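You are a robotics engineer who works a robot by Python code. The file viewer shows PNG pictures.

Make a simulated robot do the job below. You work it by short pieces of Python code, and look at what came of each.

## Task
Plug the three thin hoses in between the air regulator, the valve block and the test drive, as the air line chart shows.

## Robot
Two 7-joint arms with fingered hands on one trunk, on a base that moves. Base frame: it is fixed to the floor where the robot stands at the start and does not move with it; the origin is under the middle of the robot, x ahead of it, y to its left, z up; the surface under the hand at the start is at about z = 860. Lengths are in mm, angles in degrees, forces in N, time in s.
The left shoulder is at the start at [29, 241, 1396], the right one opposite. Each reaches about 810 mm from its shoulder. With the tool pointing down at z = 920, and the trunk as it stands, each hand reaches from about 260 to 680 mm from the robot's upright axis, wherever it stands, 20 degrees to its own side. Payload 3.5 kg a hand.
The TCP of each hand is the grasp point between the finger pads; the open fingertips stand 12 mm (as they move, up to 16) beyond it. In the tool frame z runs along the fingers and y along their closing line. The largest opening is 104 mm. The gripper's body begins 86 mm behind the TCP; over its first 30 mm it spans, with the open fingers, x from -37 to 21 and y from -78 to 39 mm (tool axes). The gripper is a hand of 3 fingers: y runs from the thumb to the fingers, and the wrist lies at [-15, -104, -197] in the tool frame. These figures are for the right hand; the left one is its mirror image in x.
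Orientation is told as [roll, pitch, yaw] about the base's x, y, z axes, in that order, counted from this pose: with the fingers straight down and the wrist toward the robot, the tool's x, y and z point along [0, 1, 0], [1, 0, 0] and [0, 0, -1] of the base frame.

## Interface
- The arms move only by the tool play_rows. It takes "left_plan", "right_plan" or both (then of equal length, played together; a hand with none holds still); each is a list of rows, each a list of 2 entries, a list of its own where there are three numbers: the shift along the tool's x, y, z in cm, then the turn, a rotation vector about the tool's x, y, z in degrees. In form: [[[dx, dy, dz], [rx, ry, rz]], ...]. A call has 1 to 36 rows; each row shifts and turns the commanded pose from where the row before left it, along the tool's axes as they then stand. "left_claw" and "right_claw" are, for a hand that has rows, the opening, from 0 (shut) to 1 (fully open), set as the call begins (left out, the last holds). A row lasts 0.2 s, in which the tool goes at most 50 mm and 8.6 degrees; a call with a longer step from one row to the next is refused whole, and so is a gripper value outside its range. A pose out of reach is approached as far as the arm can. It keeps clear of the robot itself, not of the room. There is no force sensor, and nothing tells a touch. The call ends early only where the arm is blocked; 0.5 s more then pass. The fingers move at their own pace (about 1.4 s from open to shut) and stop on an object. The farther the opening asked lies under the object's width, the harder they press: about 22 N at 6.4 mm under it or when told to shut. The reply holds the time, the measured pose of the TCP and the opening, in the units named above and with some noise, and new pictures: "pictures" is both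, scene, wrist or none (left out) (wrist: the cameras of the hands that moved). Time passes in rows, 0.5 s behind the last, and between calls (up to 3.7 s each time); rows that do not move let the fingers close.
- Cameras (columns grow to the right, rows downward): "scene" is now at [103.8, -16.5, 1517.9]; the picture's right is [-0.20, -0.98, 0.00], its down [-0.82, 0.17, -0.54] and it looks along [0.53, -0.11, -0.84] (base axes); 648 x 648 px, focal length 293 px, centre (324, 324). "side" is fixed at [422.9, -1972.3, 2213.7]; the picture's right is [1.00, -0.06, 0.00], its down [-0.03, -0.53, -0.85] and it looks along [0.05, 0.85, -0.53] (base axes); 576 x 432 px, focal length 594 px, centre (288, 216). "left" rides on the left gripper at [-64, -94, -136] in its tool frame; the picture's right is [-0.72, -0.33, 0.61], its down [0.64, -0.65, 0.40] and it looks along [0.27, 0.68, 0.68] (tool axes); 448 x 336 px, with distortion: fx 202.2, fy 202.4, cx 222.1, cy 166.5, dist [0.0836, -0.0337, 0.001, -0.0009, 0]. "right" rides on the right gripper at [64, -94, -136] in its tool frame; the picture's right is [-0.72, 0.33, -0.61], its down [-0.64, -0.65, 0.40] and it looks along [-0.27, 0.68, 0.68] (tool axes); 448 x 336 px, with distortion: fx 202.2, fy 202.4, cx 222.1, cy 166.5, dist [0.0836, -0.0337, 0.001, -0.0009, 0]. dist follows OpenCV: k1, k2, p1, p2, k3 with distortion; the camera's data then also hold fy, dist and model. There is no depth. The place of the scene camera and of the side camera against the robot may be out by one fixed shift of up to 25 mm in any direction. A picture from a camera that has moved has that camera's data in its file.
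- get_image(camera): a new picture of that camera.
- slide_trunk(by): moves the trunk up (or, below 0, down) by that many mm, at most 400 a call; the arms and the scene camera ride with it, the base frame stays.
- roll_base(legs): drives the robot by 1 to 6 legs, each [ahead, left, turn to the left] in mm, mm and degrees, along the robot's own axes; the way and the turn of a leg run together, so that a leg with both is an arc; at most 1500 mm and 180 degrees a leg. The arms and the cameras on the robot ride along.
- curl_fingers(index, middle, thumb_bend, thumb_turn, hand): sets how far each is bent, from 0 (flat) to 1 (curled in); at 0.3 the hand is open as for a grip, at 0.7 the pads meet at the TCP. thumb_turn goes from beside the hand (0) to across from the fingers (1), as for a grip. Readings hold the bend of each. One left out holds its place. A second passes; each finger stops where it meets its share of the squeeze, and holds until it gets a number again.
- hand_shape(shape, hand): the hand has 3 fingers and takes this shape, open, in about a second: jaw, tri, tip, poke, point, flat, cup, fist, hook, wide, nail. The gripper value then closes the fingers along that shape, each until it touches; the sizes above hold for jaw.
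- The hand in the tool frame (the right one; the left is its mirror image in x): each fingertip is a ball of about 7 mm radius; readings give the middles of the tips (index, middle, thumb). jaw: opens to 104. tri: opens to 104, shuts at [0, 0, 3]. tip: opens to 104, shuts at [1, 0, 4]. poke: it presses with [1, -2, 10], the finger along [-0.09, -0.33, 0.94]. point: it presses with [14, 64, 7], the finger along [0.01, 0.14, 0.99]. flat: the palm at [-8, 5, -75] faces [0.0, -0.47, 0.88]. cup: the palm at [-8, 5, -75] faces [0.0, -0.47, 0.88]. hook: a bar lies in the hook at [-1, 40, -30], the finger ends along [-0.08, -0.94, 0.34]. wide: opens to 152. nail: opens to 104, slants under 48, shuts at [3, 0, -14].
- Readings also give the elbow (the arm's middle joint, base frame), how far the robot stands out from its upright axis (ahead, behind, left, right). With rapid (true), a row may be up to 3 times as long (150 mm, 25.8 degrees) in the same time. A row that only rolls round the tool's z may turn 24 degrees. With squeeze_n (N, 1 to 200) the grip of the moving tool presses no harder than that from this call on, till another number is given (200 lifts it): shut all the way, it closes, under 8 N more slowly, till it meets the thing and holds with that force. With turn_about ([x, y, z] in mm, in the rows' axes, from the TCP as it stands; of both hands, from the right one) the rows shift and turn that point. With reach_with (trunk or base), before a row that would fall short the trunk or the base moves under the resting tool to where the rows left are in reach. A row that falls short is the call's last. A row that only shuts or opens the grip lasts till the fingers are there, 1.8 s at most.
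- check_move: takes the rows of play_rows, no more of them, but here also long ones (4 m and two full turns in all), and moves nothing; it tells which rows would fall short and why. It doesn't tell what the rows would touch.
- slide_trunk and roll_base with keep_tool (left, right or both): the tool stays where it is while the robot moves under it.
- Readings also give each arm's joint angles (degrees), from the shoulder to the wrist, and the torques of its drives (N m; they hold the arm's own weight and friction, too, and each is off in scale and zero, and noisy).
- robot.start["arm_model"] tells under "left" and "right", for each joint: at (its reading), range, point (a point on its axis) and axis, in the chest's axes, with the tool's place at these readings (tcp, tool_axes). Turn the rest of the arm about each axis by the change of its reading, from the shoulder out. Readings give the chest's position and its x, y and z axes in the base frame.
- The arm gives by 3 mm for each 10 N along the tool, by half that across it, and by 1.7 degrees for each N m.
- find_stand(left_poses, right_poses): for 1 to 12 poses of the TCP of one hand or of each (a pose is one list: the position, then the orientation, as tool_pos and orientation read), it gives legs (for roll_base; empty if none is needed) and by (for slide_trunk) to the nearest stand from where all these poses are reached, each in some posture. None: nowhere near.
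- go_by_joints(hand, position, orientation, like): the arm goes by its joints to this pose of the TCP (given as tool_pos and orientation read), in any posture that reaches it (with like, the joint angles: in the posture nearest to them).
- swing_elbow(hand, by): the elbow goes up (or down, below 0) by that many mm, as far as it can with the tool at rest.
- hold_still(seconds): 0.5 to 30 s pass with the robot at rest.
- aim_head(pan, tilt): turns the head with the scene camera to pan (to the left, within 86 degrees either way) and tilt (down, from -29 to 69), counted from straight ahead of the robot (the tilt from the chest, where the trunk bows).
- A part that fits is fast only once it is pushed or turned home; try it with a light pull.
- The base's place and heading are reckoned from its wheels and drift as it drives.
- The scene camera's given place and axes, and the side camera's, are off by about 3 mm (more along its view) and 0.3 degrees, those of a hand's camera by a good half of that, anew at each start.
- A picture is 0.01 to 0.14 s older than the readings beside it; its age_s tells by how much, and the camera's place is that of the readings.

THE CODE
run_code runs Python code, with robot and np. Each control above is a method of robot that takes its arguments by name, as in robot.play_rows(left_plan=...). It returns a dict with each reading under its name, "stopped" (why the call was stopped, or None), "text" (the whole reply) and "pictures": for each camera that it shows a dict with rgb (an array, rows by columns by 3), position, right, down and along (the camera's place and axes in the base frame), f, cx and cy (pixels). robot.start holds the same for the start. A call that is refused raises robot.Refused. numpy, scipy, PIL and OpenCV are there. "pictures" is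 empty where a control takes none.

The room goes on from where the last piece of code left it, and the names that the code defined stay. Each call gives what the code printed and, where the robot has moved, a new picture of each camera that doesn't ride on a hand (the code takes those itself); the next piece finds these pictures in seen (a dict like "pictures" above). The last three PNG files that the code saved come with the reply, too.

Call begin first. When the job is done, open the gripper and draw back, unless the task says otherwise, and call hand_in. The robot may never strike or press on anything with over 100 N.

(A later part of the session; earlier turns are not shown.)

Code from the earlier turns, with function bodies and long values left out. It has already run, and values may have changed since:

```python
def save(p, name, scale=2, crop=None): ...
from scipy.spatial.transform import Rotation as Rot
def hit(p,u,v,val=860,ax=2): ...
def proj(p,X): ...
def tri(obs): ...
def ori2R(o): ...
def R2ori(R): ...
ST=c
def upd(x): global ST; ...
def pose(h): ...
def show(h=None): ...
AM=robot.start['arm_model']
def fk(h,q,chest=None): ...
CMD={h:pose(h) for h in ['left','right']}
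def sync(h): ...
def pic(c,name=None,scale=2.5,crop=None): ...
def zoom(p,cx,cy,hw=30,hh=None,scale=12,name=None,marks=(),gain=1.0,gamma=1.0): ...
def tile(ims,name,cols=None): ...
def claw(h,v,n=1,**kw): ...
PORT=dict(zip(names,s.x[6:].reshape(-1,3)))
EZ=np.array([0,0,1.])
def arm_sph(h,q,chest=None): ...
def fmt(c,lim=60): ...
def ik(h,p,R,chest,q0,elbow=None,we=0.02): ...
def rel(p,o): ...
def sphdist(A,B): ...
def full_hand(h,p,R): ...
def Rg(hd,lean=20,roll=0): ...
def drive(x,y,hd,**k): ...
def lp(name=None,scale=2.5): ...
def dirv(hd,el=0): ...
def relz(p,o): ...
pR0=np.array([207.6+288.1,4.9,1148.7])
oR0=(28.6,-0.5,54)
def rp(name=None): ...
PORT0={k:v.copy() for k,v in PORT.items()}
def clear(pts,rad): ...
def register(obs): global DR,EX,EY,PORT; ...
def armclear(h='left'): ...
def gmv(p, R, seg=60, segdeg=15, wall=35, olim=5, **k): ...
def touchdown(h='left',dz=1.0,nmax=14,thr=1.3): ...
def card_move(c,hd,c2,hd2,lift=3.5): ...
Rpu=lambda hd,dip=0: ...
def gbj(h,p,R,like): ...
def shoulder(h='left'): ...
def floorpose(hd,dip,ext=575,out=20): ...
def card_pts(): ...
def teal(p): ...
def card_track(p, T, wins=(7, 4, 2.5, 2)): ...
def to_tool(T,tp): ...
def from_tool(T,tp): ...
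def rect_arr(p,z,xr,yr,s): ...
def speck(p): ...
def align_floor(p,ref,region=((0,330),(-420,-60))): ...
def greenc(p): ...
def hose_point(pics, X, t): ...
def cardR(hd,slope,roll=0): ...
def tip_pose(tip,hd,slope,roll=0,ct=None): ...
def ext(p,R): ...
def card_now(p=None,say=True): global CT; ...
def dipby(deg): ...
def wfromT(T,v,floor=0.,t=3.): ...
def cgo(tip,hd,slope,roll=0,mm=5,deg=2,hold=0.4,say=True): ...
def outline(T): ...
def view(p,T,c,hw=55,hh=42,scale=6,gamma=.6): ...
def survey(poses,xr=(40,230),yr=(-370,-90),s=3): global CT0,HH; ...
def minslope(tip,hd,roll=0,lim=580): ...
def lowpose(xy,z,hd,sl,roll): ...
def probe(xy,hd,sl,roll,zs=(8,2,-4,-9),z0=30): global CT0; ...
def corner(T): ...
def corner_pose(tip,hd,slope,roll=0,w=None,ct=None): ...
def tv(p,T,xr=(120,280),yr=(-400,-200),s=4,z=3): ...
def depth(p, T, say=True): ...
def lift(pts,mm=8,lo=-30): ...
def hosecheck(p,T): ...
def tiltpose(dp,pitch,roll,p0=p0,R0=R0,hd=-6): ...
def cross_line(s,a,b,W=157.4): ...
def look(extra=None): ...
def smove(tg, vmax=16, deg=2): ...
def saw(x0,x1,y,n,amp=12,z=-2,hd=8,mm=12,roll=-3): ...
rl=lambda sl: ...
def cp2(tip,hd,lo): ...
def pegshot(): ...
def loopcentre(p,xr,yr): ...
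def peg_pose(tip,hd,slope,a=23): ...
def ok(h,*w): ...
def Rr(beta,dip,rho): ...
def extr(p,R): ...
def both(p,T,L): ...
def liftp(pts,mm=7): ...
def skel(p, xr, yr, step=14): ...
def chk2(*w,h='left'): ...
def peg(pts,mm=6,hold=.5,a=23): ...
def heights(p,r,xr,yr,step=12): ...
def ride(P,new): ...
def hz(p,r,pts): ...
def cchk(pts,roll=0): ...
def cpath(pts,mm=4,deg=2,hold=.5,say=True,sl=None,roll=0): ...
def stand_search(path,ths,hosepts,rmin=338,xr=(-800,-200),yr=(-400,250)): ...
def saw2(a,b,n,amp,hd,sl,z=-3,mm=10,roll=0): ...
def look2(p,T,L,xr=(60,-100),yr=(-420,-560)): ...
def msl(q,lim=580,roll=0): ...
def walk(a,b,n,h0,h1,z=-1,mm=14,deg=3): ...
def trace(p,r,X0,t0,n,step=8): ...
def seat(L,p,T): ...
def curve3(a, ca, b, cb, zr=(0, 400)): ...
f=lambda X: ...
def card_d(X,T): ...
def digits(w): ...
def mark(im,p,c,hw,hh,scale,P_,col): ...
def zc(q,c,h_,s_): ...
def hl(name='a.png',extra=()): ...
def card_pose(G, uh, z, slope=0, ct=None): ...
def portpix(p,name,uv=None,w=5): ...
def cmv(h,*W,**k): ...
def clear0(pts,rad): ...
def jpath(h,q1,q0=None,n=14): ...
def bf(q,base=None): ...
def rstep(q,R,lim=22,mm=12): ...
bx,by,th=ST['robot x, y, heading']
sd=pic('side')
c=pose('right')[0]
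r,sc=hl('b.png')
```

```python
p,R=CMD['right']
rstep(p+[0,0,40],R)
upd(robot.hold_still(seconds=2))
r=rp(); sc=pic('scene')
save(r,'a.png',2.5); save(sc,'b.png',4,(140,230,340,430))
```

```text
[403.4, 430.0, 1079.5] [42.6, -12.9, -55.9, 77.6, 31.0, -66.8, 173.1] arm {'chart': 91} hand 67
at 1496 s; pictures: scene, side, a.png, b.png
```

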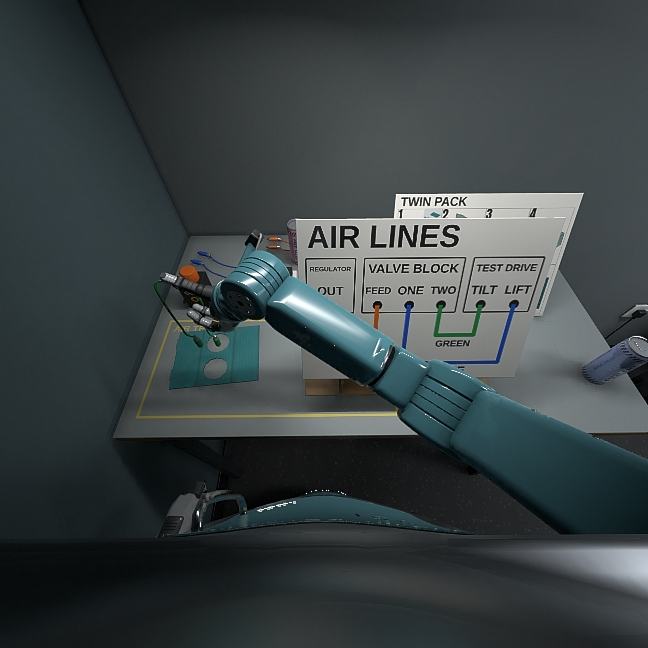

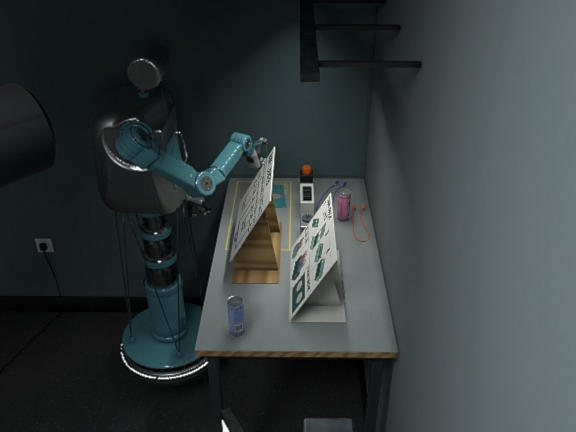

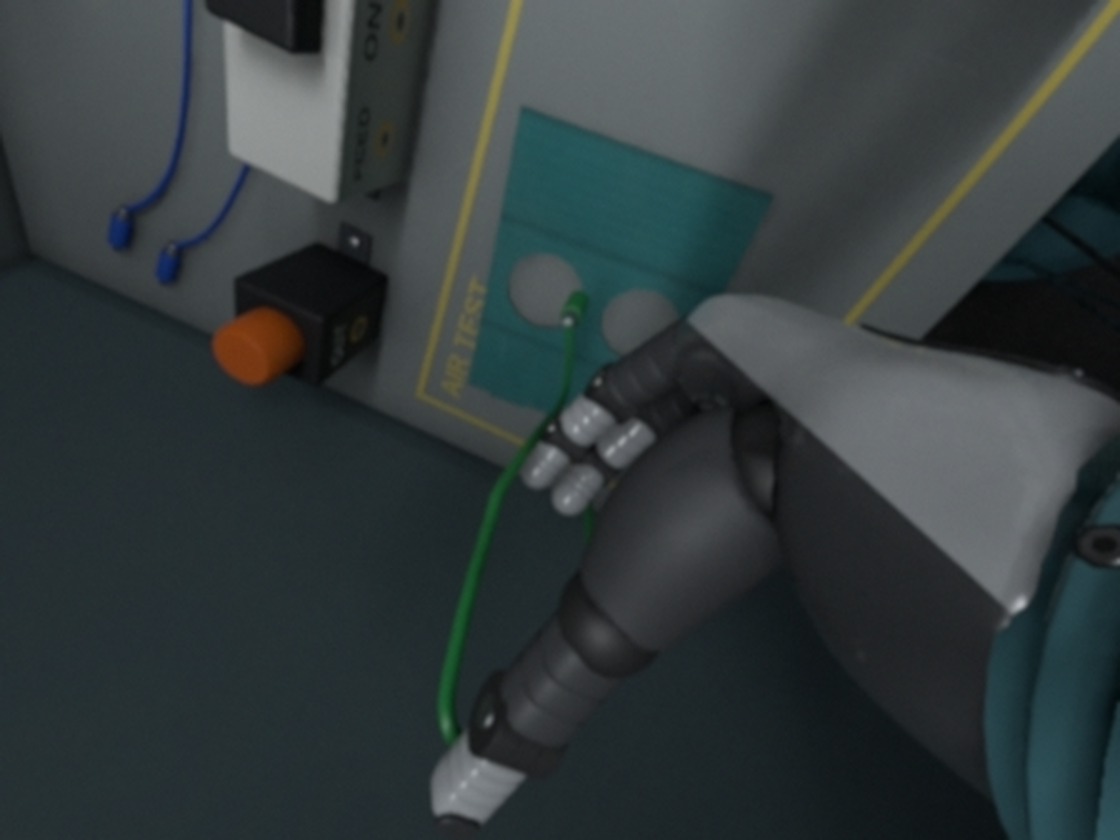

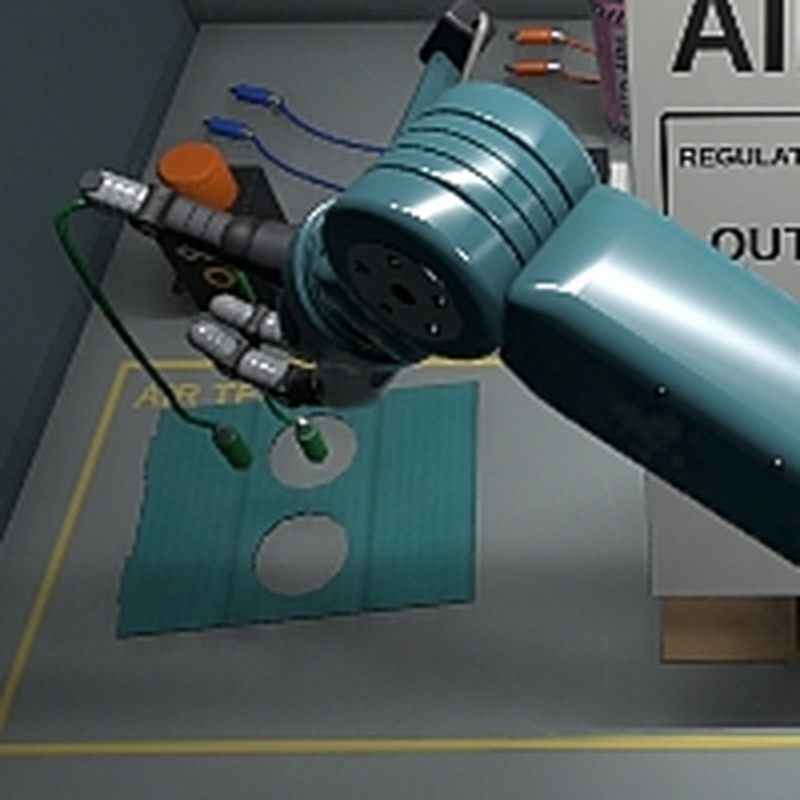

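```python
A,e=tri([(r,230.3,121.5),(sc,217.8,340.2)]); print(A,e)
B=hit(sc,197.8,341.6,A[2]); print(B)
def Rh(d,dip=20):
    z=dirv(d)*np.cos(np.radians(dip))-EZ*np.sin(np.radians(dip)); y=dirv(d+90); return np.column_stack([np.cross(y,z),y,z])
show('left')
R0=CMD['left'][1]
for d in (-30,-15,0):
  for P_ in [(130,470,900),(150,480,950),(300,500,950),(380,480,930)]:
    q,e,E=ik('left',np.array(P_,float),Rh(d),None,np.array(ST['left_joint angles'])); print(d,P_,q.round(),round(e,1),E.round(),fmt(clear(*arm_sph('left',q)),80),fmt(clear(*full_hand('left',np.array(P_,float),Rh(d))),80))
```

```text
[427.2 437.5 897.2] [0.6, 0.6]
[423.6 484.2 897.2]
left [100.6, 453.6, 744.5] [0.0, -9.9, -0.4] w 30.1 q [-45.6, 7.0, 0.2, 94.0, 3.5, 0.7, 3.2] elb [-218.9, 467.3, 1136.0]
 base [-48.9, 190.1, 0.1] chest [-33.9, 190.2, 1357.7] [0.9993, 0.0001, -0.0382] out [480.0, 240.0, 326.0, 304.0] t 1496.3
-30 (130, 470, 900) [-57.  12.  -2. 101.  33.  35.  59.] 0.0 [-252.  491. 1179.] {'lwall': 69} {'table': 75}
-30 (150, 480, 950) [-61.  12.   2. 115.  38.  25.  55.] 0.0 [-266.  493. 1200.] {'lwall': 68} {'lwall': 71}
-30 (300, 500, 950) [-35.   4.  11. 112.  44.  -1.  44.] 0.0 [-175.  456. 1101.] {'lwall': 78} {'lwall': 50, 'table': 68}
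-30 (380, 480, 930) [-19.  -2.  12. 100.  40.  -6.  39.] 0.0 [ -98.  426. 1066.] {} {'lwall': 69, 'table': 48}
-15 (130, 470, 900) [-56.  -4.   1. 102.  35.  35.  52.] 0.0 [-254.  410. 1173.] {} {'table': 75}
-15 (150, 480, 950) [-60.  -6.   4. 116.  39.  25.  46.] 0.0 [-266.  399. 1192.] {} {}
-15 (300, 500, 950) [-35.  -2.   5. 113.  99.  17. -16.] 0.0 [-173.  421. 1099.] {} {'lwall': 63, 'table': 68}
-15 (380, 480, 930) [-19.  -4.   4. 100. 103.  19. -23.] 0.0 [ -98.  410. 1066.] {} {'table': 48}
0 (130, 470, 900) [-53. -19.   5. 102.  37.  37.  45.] 0.0 [-234.  336. 1171.] {} {'table': 75}
0 (150, 480, 950) [-57. -21.   4. 115.  43.  29.  37.] 0.0 [-242.  322. 1190.] {} {}
0 (300, 500, 950) [-30. -23.  11. 111.  80.  19. -10.] 0.0 [-139.  318. 1105.] {} {'lwall': 71, 'table': 68}
0 (380, 480, 930) [-14. -23.  12.  97.  78.  23. -12.] 0.0 [ -67.  319. 1080.] {} {'table': 48}
at 1496 s; pictures: none, as the robot has not moved
```

```python
p,R=CMD['right']
rstep(p+[0,0,30],R)
W=[(np.array([110,460,830.]),ori2R((0,-25,-10))),(np.array([150,470,930.]),Rh(-25,35)),(np.array([250,500,945.]),Rh(-25,20))]
print(chk2(*W))
for w in W: gmv(*w)
upd(robot.hand_shape(shape='jaw',hand='left')); claw('left',0.4,squeeze_n=20)
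l=lp(); sc=pic('scene'); save(l,'a.png',2.5); save(sc,'b.png',4,(110,230,310,430))
```

```text
[402.5, 431.6, 1111.5] [43.0, -15.1, -52.1, 80.4, 29.7, -72.6, 172.3] arm {'chart': 106} hand 73
OK
 elbow lowered 52 -> [-235.1, 407.6, 1149.2]
at [107.2, 459.2, 831.0] [0.0, -25.0, -10.1] q [-52.9, -3.2, 17.1, 104.6, -62.7, 29.0, 60.0] elb [-249.6, 422.2, 1162.8] arm {} hand path {}
at [147.4, 469.6, 929.6] [-54.9, -0.4, 64.8] q [-60.4, -11.5, 10.9, 122.8, 1.8, 3.0, 70.1] elb [-263.8, 373.7, 1194.9] arm {} hand path {}
at [249.3, 498.6, 946.1] [-70.2, -0.1, 64.9] q [-43.3, -2.4, 12.6, 113.8, 9.3, 5.5, 76.2] elb [-211.8, 426.2, 1125.7] arm {} hand path {}
at 1521 s; pictures: scene, side, a.png, b.png
```

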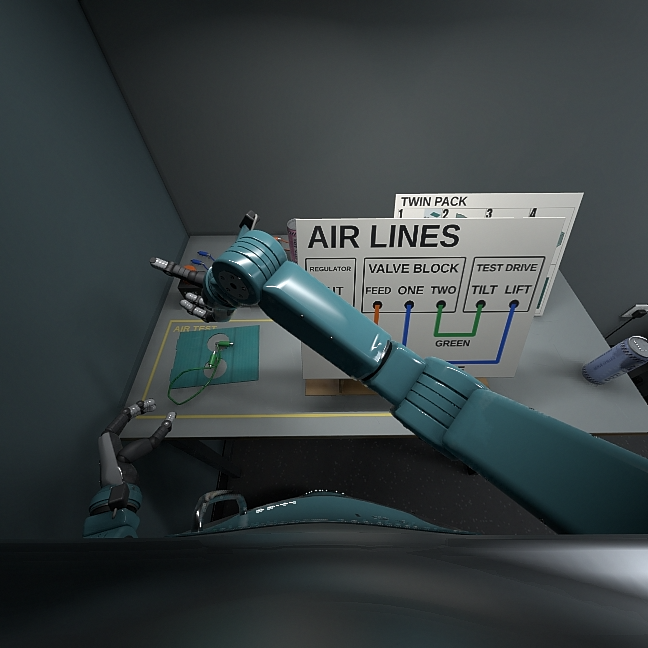

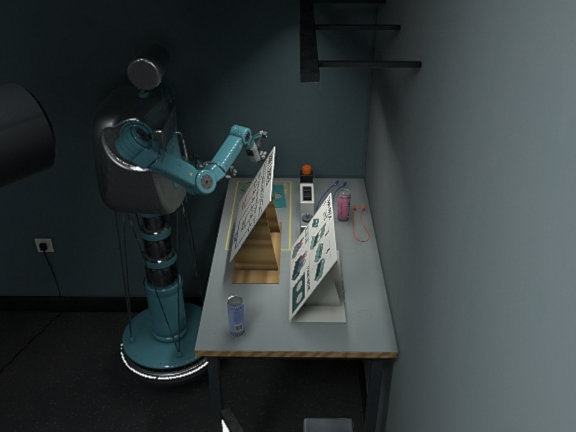

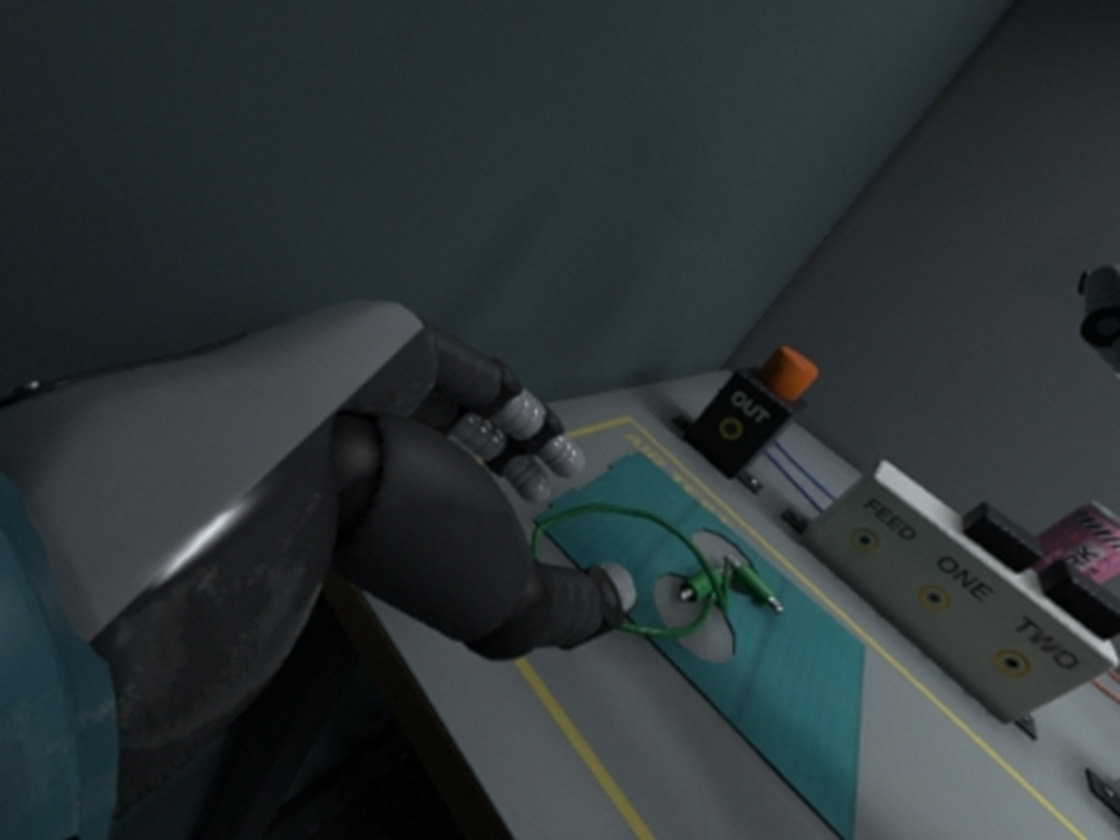

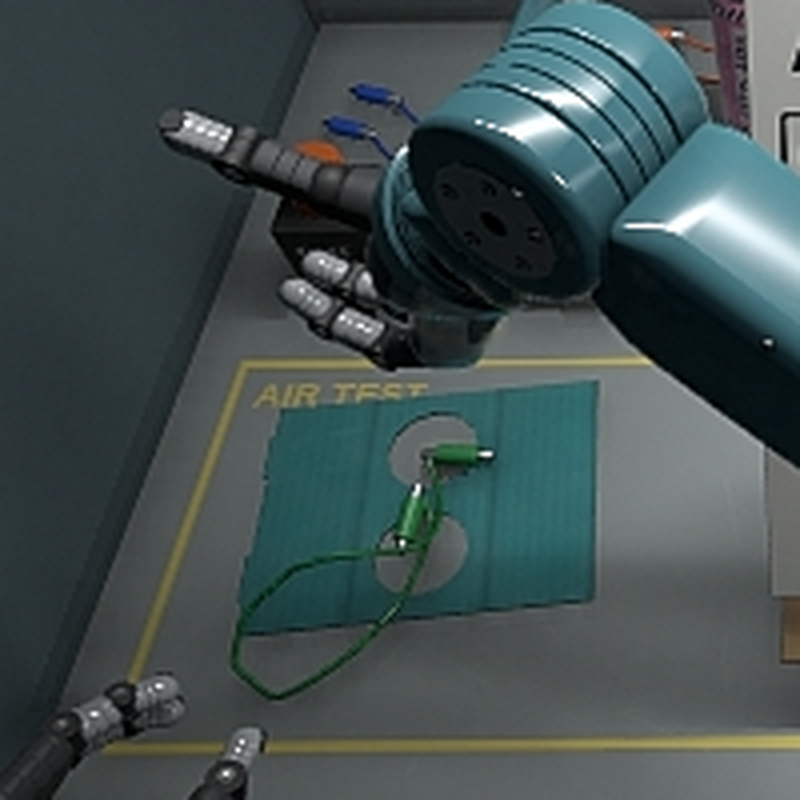

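```python
print(pR0,oR0, robot.start['right_joint angles'],robot.start['right_tool_pos'],robot.start['right_orientation'])
upd(robot.hand_shape(shape='jaw',hand='right')); claw('right',0.2)
drive(-330,170,0)
print(fmt(armclear('right'),300),fmt(armclear('left'),300))
```

```text
[ 495.7    4.9 1148.7] (28.6, -0.5, 54) [35.9, 6.5, -25.9, 120.1, 5.2, -114.8, 28.4] [457.1, -123.4, 1179.4] [0.1, -0.1, 0.0]
left [-39.7, 480.4, 945.5] [-70.2, -0.2, 65.0] w 38.9 q [-43.2, -2.4, 12.6, 113.8, 9.3, 5.5, 76.1] elb [-499.0, 402.6, 1122.9]
right [115.8, 411.8, 1111.0] [10.0, 79.6, -101.5] w 20.8 q [43.0, -15.0, -52.1, 80.4, 29.6, -72.5, 172.4] elb [-105.8, 27.8, 1154.4]
 base [-339.3, 170.5, 0.3] chest [-322.2, 170.3, 1357.7] [0.9992, 0.0029, -0.0387] out [480.0, 240.0, 386.0, 305.0] t 1527.3
{} {'lwall': 119}
at 1527 s; pictures: scene, side
```

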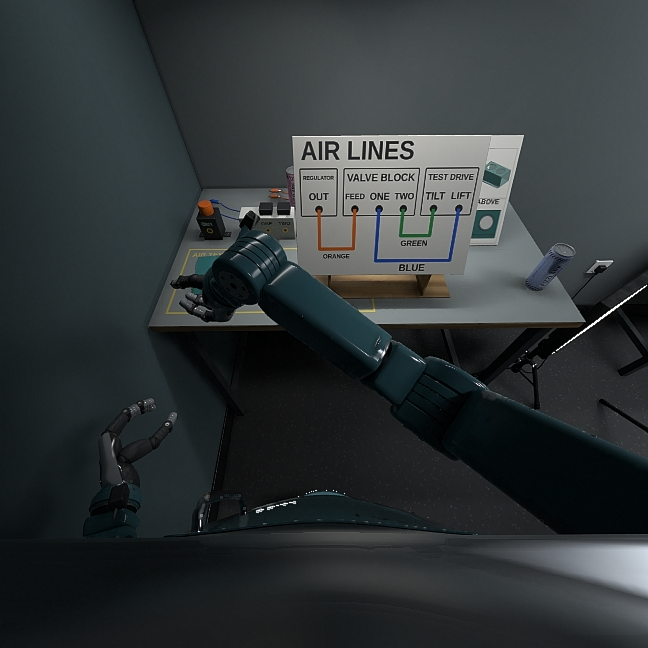

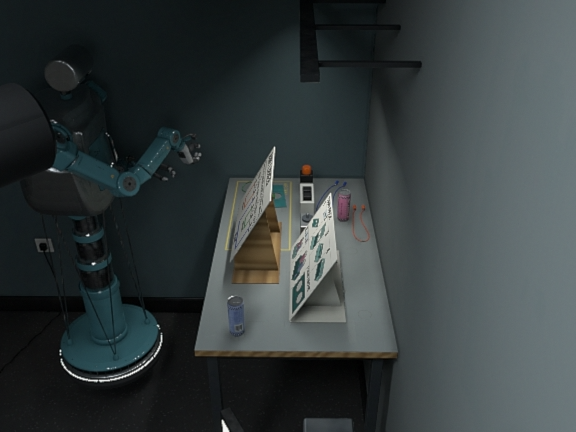

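```python
q1=[35.9,6.5,-25.9,120.1,5.2,-114.8,28.4]
print(jpath('right',q1))
p,R=relz((457,-123,1179),(0,0,0)); print(p)
gbj('right',p,R,q1)
q2=[-46,-7,0,94,-3,1,-3]
t,Rt,P_,_=fk('right',np.array(q2,float)); print(t,R2ori(Rt),jpath('right',q2))
```

```text
({}, 38)
[ 118.3   49.9 1142.7]
right [118.0, 49.8, 1141.6] [0.0, -0.1, 0.3] w 20.8 q [55.1, 29.0, -51.0, 121.9, 31.8, -106.3, 60.2] elb [-73.5, -198.6, 1201.3]
 base [-339.5, 170.5, 0.3] chest [-322.9, 169.5, 1357.8] [0.9993, 0.0029, -0.0383] out [510.0, 240.0, 386.0, 440.0] t 1530.0
[-190.1  -19.3  744.9] [ 0.3 -9.8 -1. ] ({'table': 118}, 176)
at 1530 s; pictures: scene, side
```

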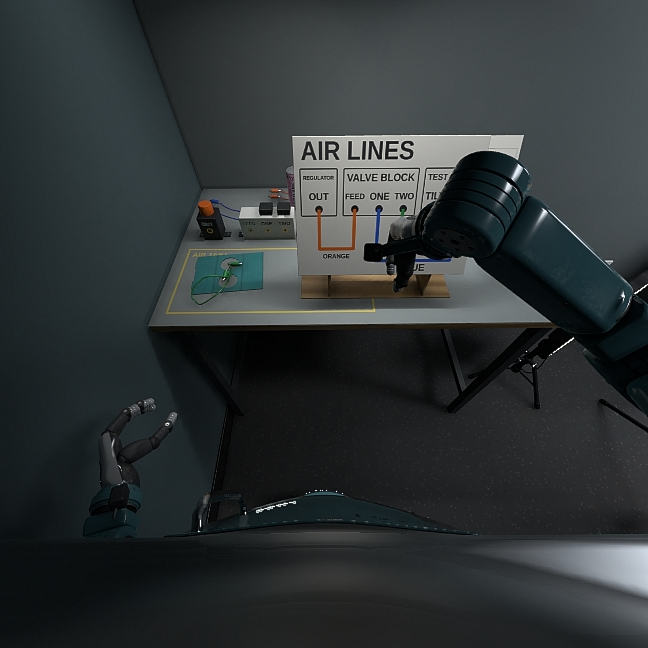

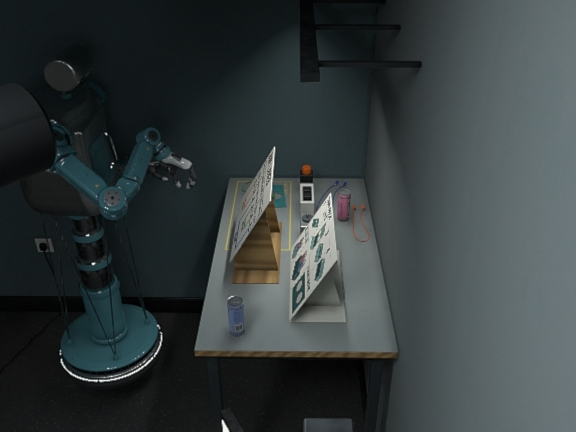

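```python
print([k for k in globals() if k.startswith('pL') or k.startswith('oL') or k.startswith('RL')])
upd(robot.hand_shape(shape='nail',hand='left'))
for v in (0.3,0.2,0.1,0.0):
    claw('left',v,squeeze_n=5); print(v,ST['left_gripper_width'],ST['left_fingertips'],ST['left_bend'])
claw('left',0.11)
pR,RR=relz(pR0,oR0); cam=pR+RR@[64,-94,-136]; al=RR@[-0.27,0.68,0.68]; print(pR,cam,al)
for hd in (-94,-70):
  for dist in (200,240):
    tg=cam+dist*al; q,e,E=ik('left',tg,Rg(hd+90,0,0),None,np.array(ST['left_joint angles'])); print(hd,tg,q.round(),round(e,1),E.round(),sphdist(full_hand('right',pR,RR),full_hand('left',tg,Rg(hd+90,0,0))))
```

```text
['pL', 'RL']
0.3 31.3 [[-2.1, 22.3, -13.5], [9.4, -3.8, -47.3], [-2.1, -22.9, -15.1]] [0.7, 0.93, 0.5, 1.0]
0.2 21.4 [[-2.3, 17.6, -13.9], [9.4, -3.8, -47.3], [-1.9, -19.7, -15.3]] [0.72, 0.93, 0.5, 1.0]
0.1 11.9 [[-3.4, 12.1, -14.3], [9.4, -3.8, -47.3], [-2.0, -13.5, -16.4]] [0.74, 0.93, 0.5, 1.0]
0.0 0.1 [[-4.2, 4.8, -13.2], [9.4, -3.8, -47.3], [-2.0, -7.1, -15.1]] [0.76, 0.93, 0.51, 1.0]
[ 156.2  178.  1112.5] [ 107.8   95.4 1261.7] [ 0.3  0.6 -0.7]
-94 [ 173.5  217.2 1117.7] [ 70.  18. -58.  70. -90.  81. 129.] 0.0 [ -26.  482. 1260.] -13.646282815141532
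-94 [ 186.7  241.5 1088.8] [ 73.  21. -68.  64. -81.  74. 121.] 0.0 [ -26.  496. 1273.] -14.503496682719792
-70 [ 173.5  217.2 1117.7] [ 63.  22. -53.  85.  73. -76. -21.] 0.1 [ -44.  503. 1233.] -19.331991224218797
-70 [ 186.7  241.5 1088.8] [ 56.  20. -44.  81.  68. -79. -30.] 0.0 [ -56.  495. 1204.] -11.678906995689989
at 1538 s; pictures: scene, side
```

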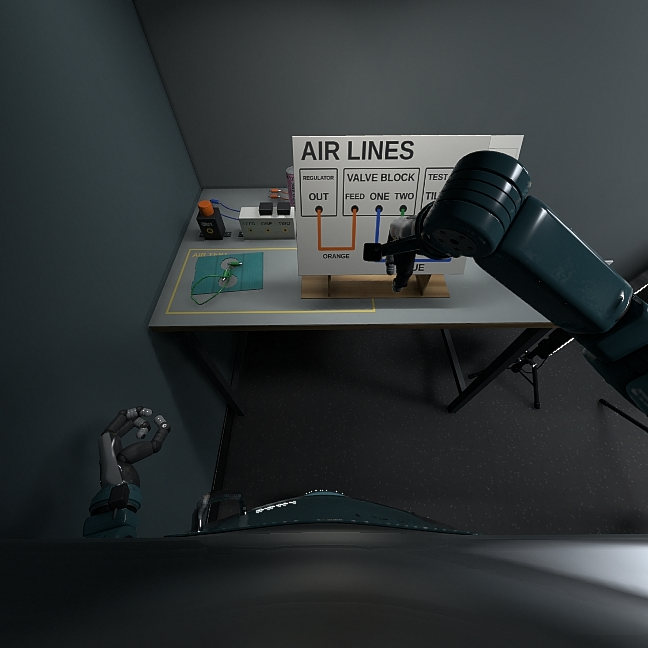

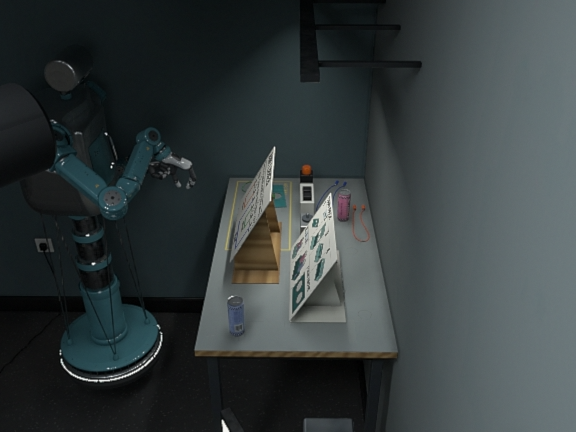

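```python
p,R=rel((300,-280,900),(0,-10,0))
W=[rel((380,-250,1000),(0,-5,0)),rel((260,-290,830),(0,-10,0)),rel((150,-280,760),(0,-10,0))]
print(chk2(*W,h='right'))
cmv('right',*W); show('right')
l=lp(); save(l,'a.png',6,(170,130,310,270))
```

```text
OK
right [-186.0, -108.0, 761.7] [0.0, -9.9, 0.5] w 20.8 q [-22.5, 50.5, -59.6, 98.6, -66.8, -49.0, 119.8] elb [-376.9, -288.5, 1160.3]
 base [-339.5, 170.5, 0.3] chest [-322.9, 169.5, 1357.7] [0.9993, 0.0029, -0.0383] out [309.0, 240.0, 386.0, 533.0] t 1544.1
at 1544 s; pictures: scene, side, a.png
```

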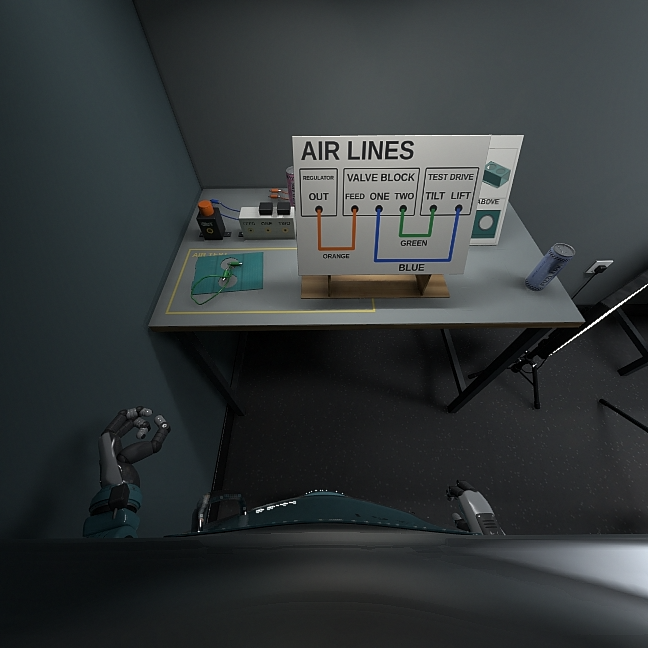

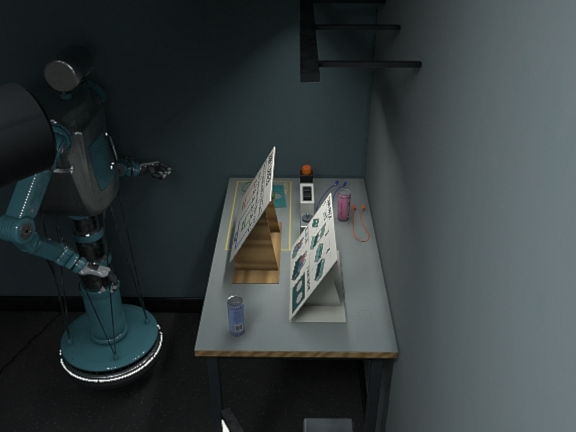

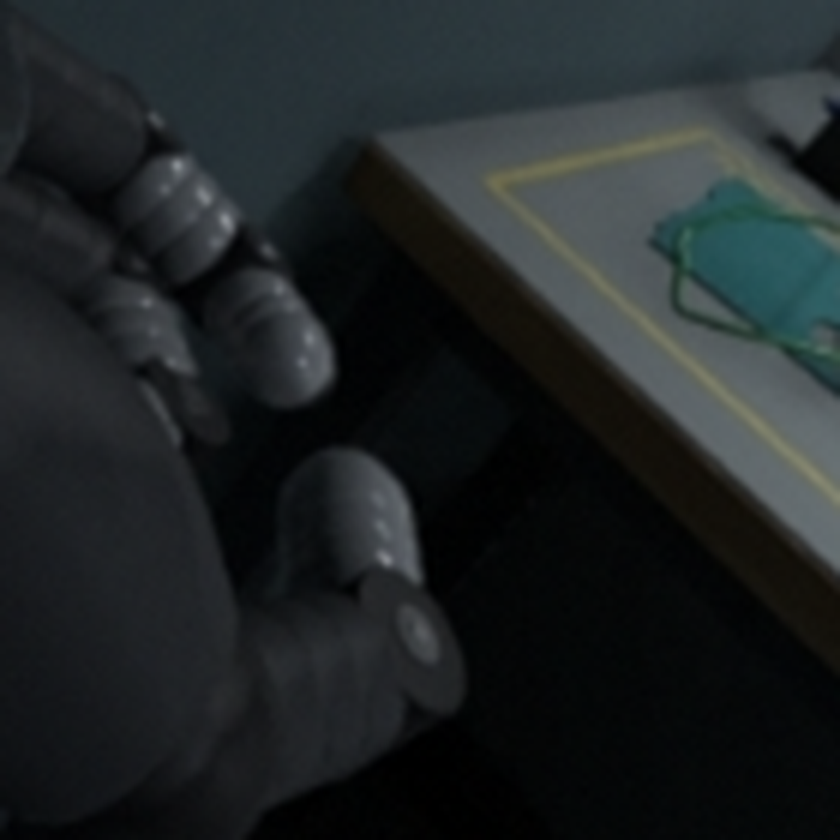

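```python
upd(robot.swing_elbow(hand='right',by=-60)); sync('right'); show('right')
def drivechk(x,y,hd,n=8):
    bx,by,h0=ST['robot x, y, heading']; out={}
    for h in ('left','right'):
        mc={}
        for S in (arm_sph(h,ST[h+'_joint angles']),full_hand(h,*pose(h))):
            for f_ in np.linspace(0,1,n):
                Rz=Rot.from_euler('z',(hd-h0)*f_,degrees=True).as_matrix()
                P_=(S[0]-[bx,by,0])@Rz.T+[bx+(x-bx)*f_,by+(y-by)*f_,0]
                for k,v in clear(P_,S[1]).items(): mc[k]=min(mc.get(k,1e9),v)
        out[h]=fmt(mc,100)
    return out
print(drivechk(-300,170,-27),drivechk(20,168,-27))
```

```text
right [-187.2, -107.6, 762.4] [0.0, -9.8, 0.6] w 20.8 q [-45.2, 27.9, -17.5, 98.3, -77.9, -19.6, 103.6] elb [-480.1, -205.8, 1155.0]
 base [-339.5, 170.5, 0.3] chest [-322.2, 169.9, 1358.4] [0.9993, 0.0029, -0.0378] out [309.0, 240.0, 386.0, 445.0] t 1545.5
{'left': {'lwall': 77}, 'right': {}} {'left': {'chart': 89, 'lwall': 77, 'table': 64}, 'right': {}}
at 1546 s; pictures: scene, side
```

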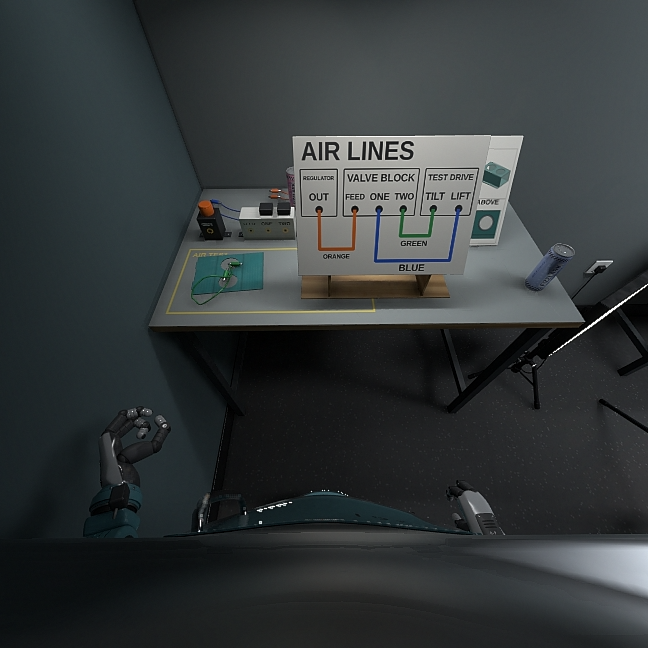

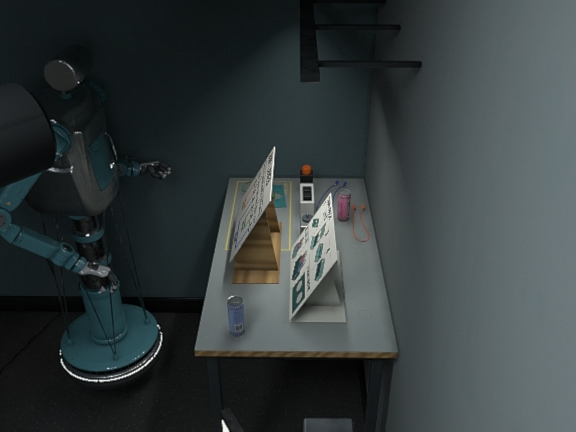

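```python
drive(-250,168,-27)
p,_=rel((400,330,1040),(0,0,0)); print(p)
print(chk2((p,Rg(90,0,0))))
gmv(p,Rg(90,0,0))
print(drivechk(20,168,-27))
```

```text
left [157.7, 308.7, 945.9] [-70.1, -0.2, 37.8] w 11.7 q [-43.2, -2.4, 12.6, 113.6, 9.3, 5.6, 76.1] elb [-283.0, 448.1, 1126.8]
right [-242.0, -147.5, 761.2] [0.1, -9.9, -26.7] w 20.8 q [-45.1, 28.0, -17.7, 98.3, -78.0, -19.8, 103.8] elb [-549.0, -96.9, 1154.1]
 base [-248.8, 167.0, -27.0] chest [-237.1, 161.8, 1358.5] [0.8898, -0.4548, -0.0375] out [308.0, 240.0, 386.0, 446.0] t 1547.4
[ 257.4  279.4 1040. ]
OK
 elbow lowered 54 -> [-240.6, 440.0, 1095.9]
at [258.4, 281.0, 1040.4] [0.1, 0.0, 0.1] q [4.9, 26.4, -2.2, 130.1, 6.0, -99.9, 38.5] elb [-11.4, 469.6, 1086.1] arm {} hand path {}
{'left': {'chart': -13, 'valve': 72, 'lwall': 89}, 'right': {}}
at 1556 s; pictures: scene, side
```

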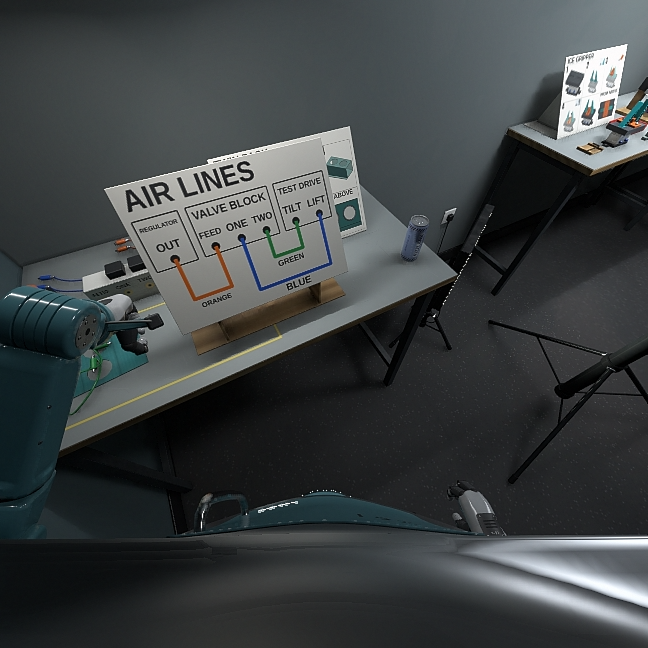

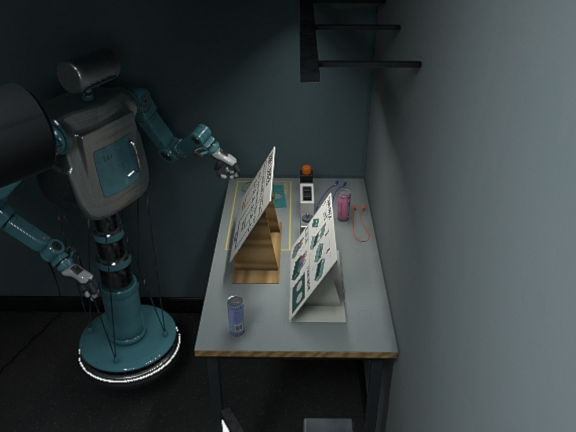

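```python
gmv((200,420,1000),Rg(90,0,0))
c=drivechk(20,168,-27); print(c)
if min(list(c['left'].values())+[99])>30:
    drive(20,168,-27)
    upd(robot.aim_head(pan=50,tilt=55))
    l=lp(); save(l,'a.png',2.5)
print(np.array(AM['left']['range']))
```

```text
elbow lowered 44 -> [-69.4, 489.9, 1085.0]
 elbow lowered 50 -> [-105.8, 463.7, 1073.4]
at [198.2, 421.2, 1000.8] [0.0, 0.0, 0.1] q [-22.7, 13.9, 32.6, 137.0, 18.8, -82.9, 13.3] elb [-156.4, 489.6, 1086.2] arm {} hand path {}
{'left': {'valve': 95, 'lwall': 67}, 'right': {}}
left [466.0, 423.1, 1000.3] [0.0, 0.0, 0.2] w 11.7 q [-22.7, 13.9, 32.5, 136.9, 18.7, -82.9, 13.4] elb [108.5, 492.9, 1082.2]
right [25.7, -147.7, 762.3] [0.1, -9.9, -26.6] w 20.8 q [-45.1, 28.0, -17.7, 98.2, -78.1, -19.7, 103.9] elb [-282.2, -99.2, 1154.5]
 base [17.9, 171.8, -26.9] chest [32.7, 163.4, 1359.6] [0.8904, -0.4535, -0.0381] out [337.0, 240.0, 468.0, 445.0] t 1564.3
[[ -66.  170.]
 [ -23.  147.]
 [-147.  147.]
 [   2.  144.]
 [-164.  164.]
 [-115.  115.]
 [-172.  172.]]
at 1566 s; pictures: scene, side, a.png
```

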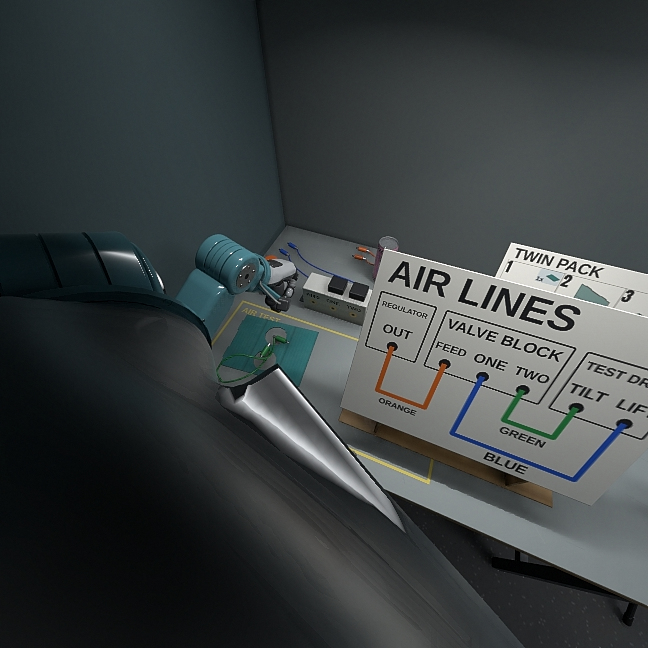

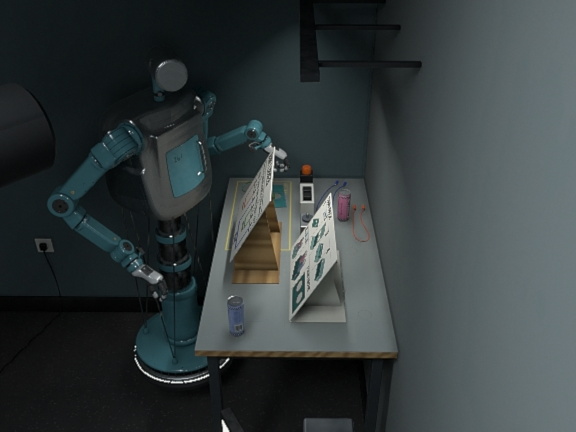

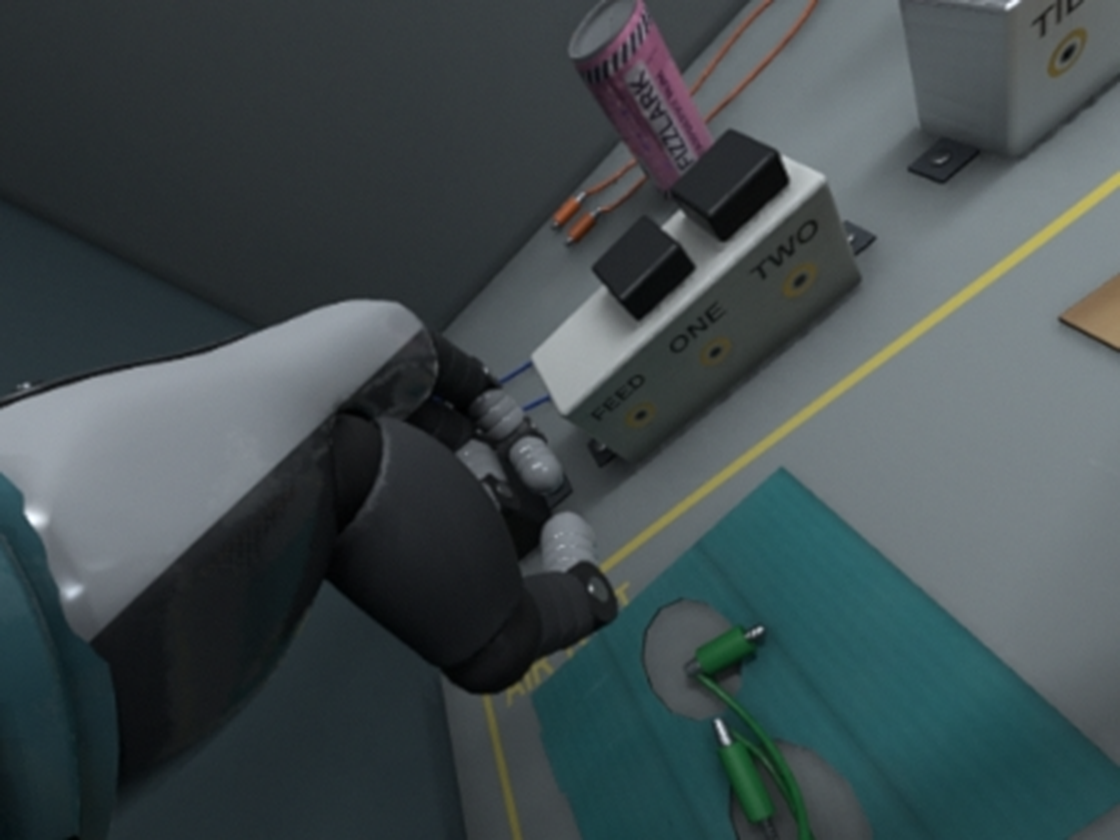

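```python
obs=[]
for n,uv in (('FEED',(256,165.5)),('ONE',(285.5,141)),('TWO',(319.5,112)),('TILT',(426.5,21))):
    print(n,proj(l,PORT[n]))
    obs.append((l,PORT0[n],portpix(l,n,uv,w=8 if n!='TILT' else 10)))
register(obs); print(PORT)
gmv((400,450,960),Rg(70,0,0))
l2=lp(); save(l2,'a.png',2.5); save(l2,'b.png',6,(240,120,420,300))
```

```text
FEED [264.3 156.3]
ONE [294.7 130.4]
TWO [329.9 100.9]
TILT [439.6   7.6]
drift [-35.18  78.5    3.94] res [ 0.76 -0.65 -0.37  0.31  0.21  0.07 -0.14  0.39]
{'LIFT': array([563.2, 101.9, 902.7]), 'TILT': array([563.5, 153.7, 901.6]), 'TWO': array([564.1, 292.1, 899.3]), 'ONE': array([564.3, 347.5, 898.8]), 'FEED': array([564.4, 402.7, 897.9]), 'OUT': array([564. , 534.3, 898.5])}
 elbow lowered 52 -> [52.4, 497.2, 1103.3]
at [400.4, 448.3, 960.9] [0.3, 0.1, -19.6] q [-42.4, 12.7, 39.3, 134.3, 41.3, -63.1, -10.8] elb [30.4, 527.4, 1136.3] arm {'lwall': 43} hand path {}
at 1570 s; pictures: scene, side, a.png, b.png
```

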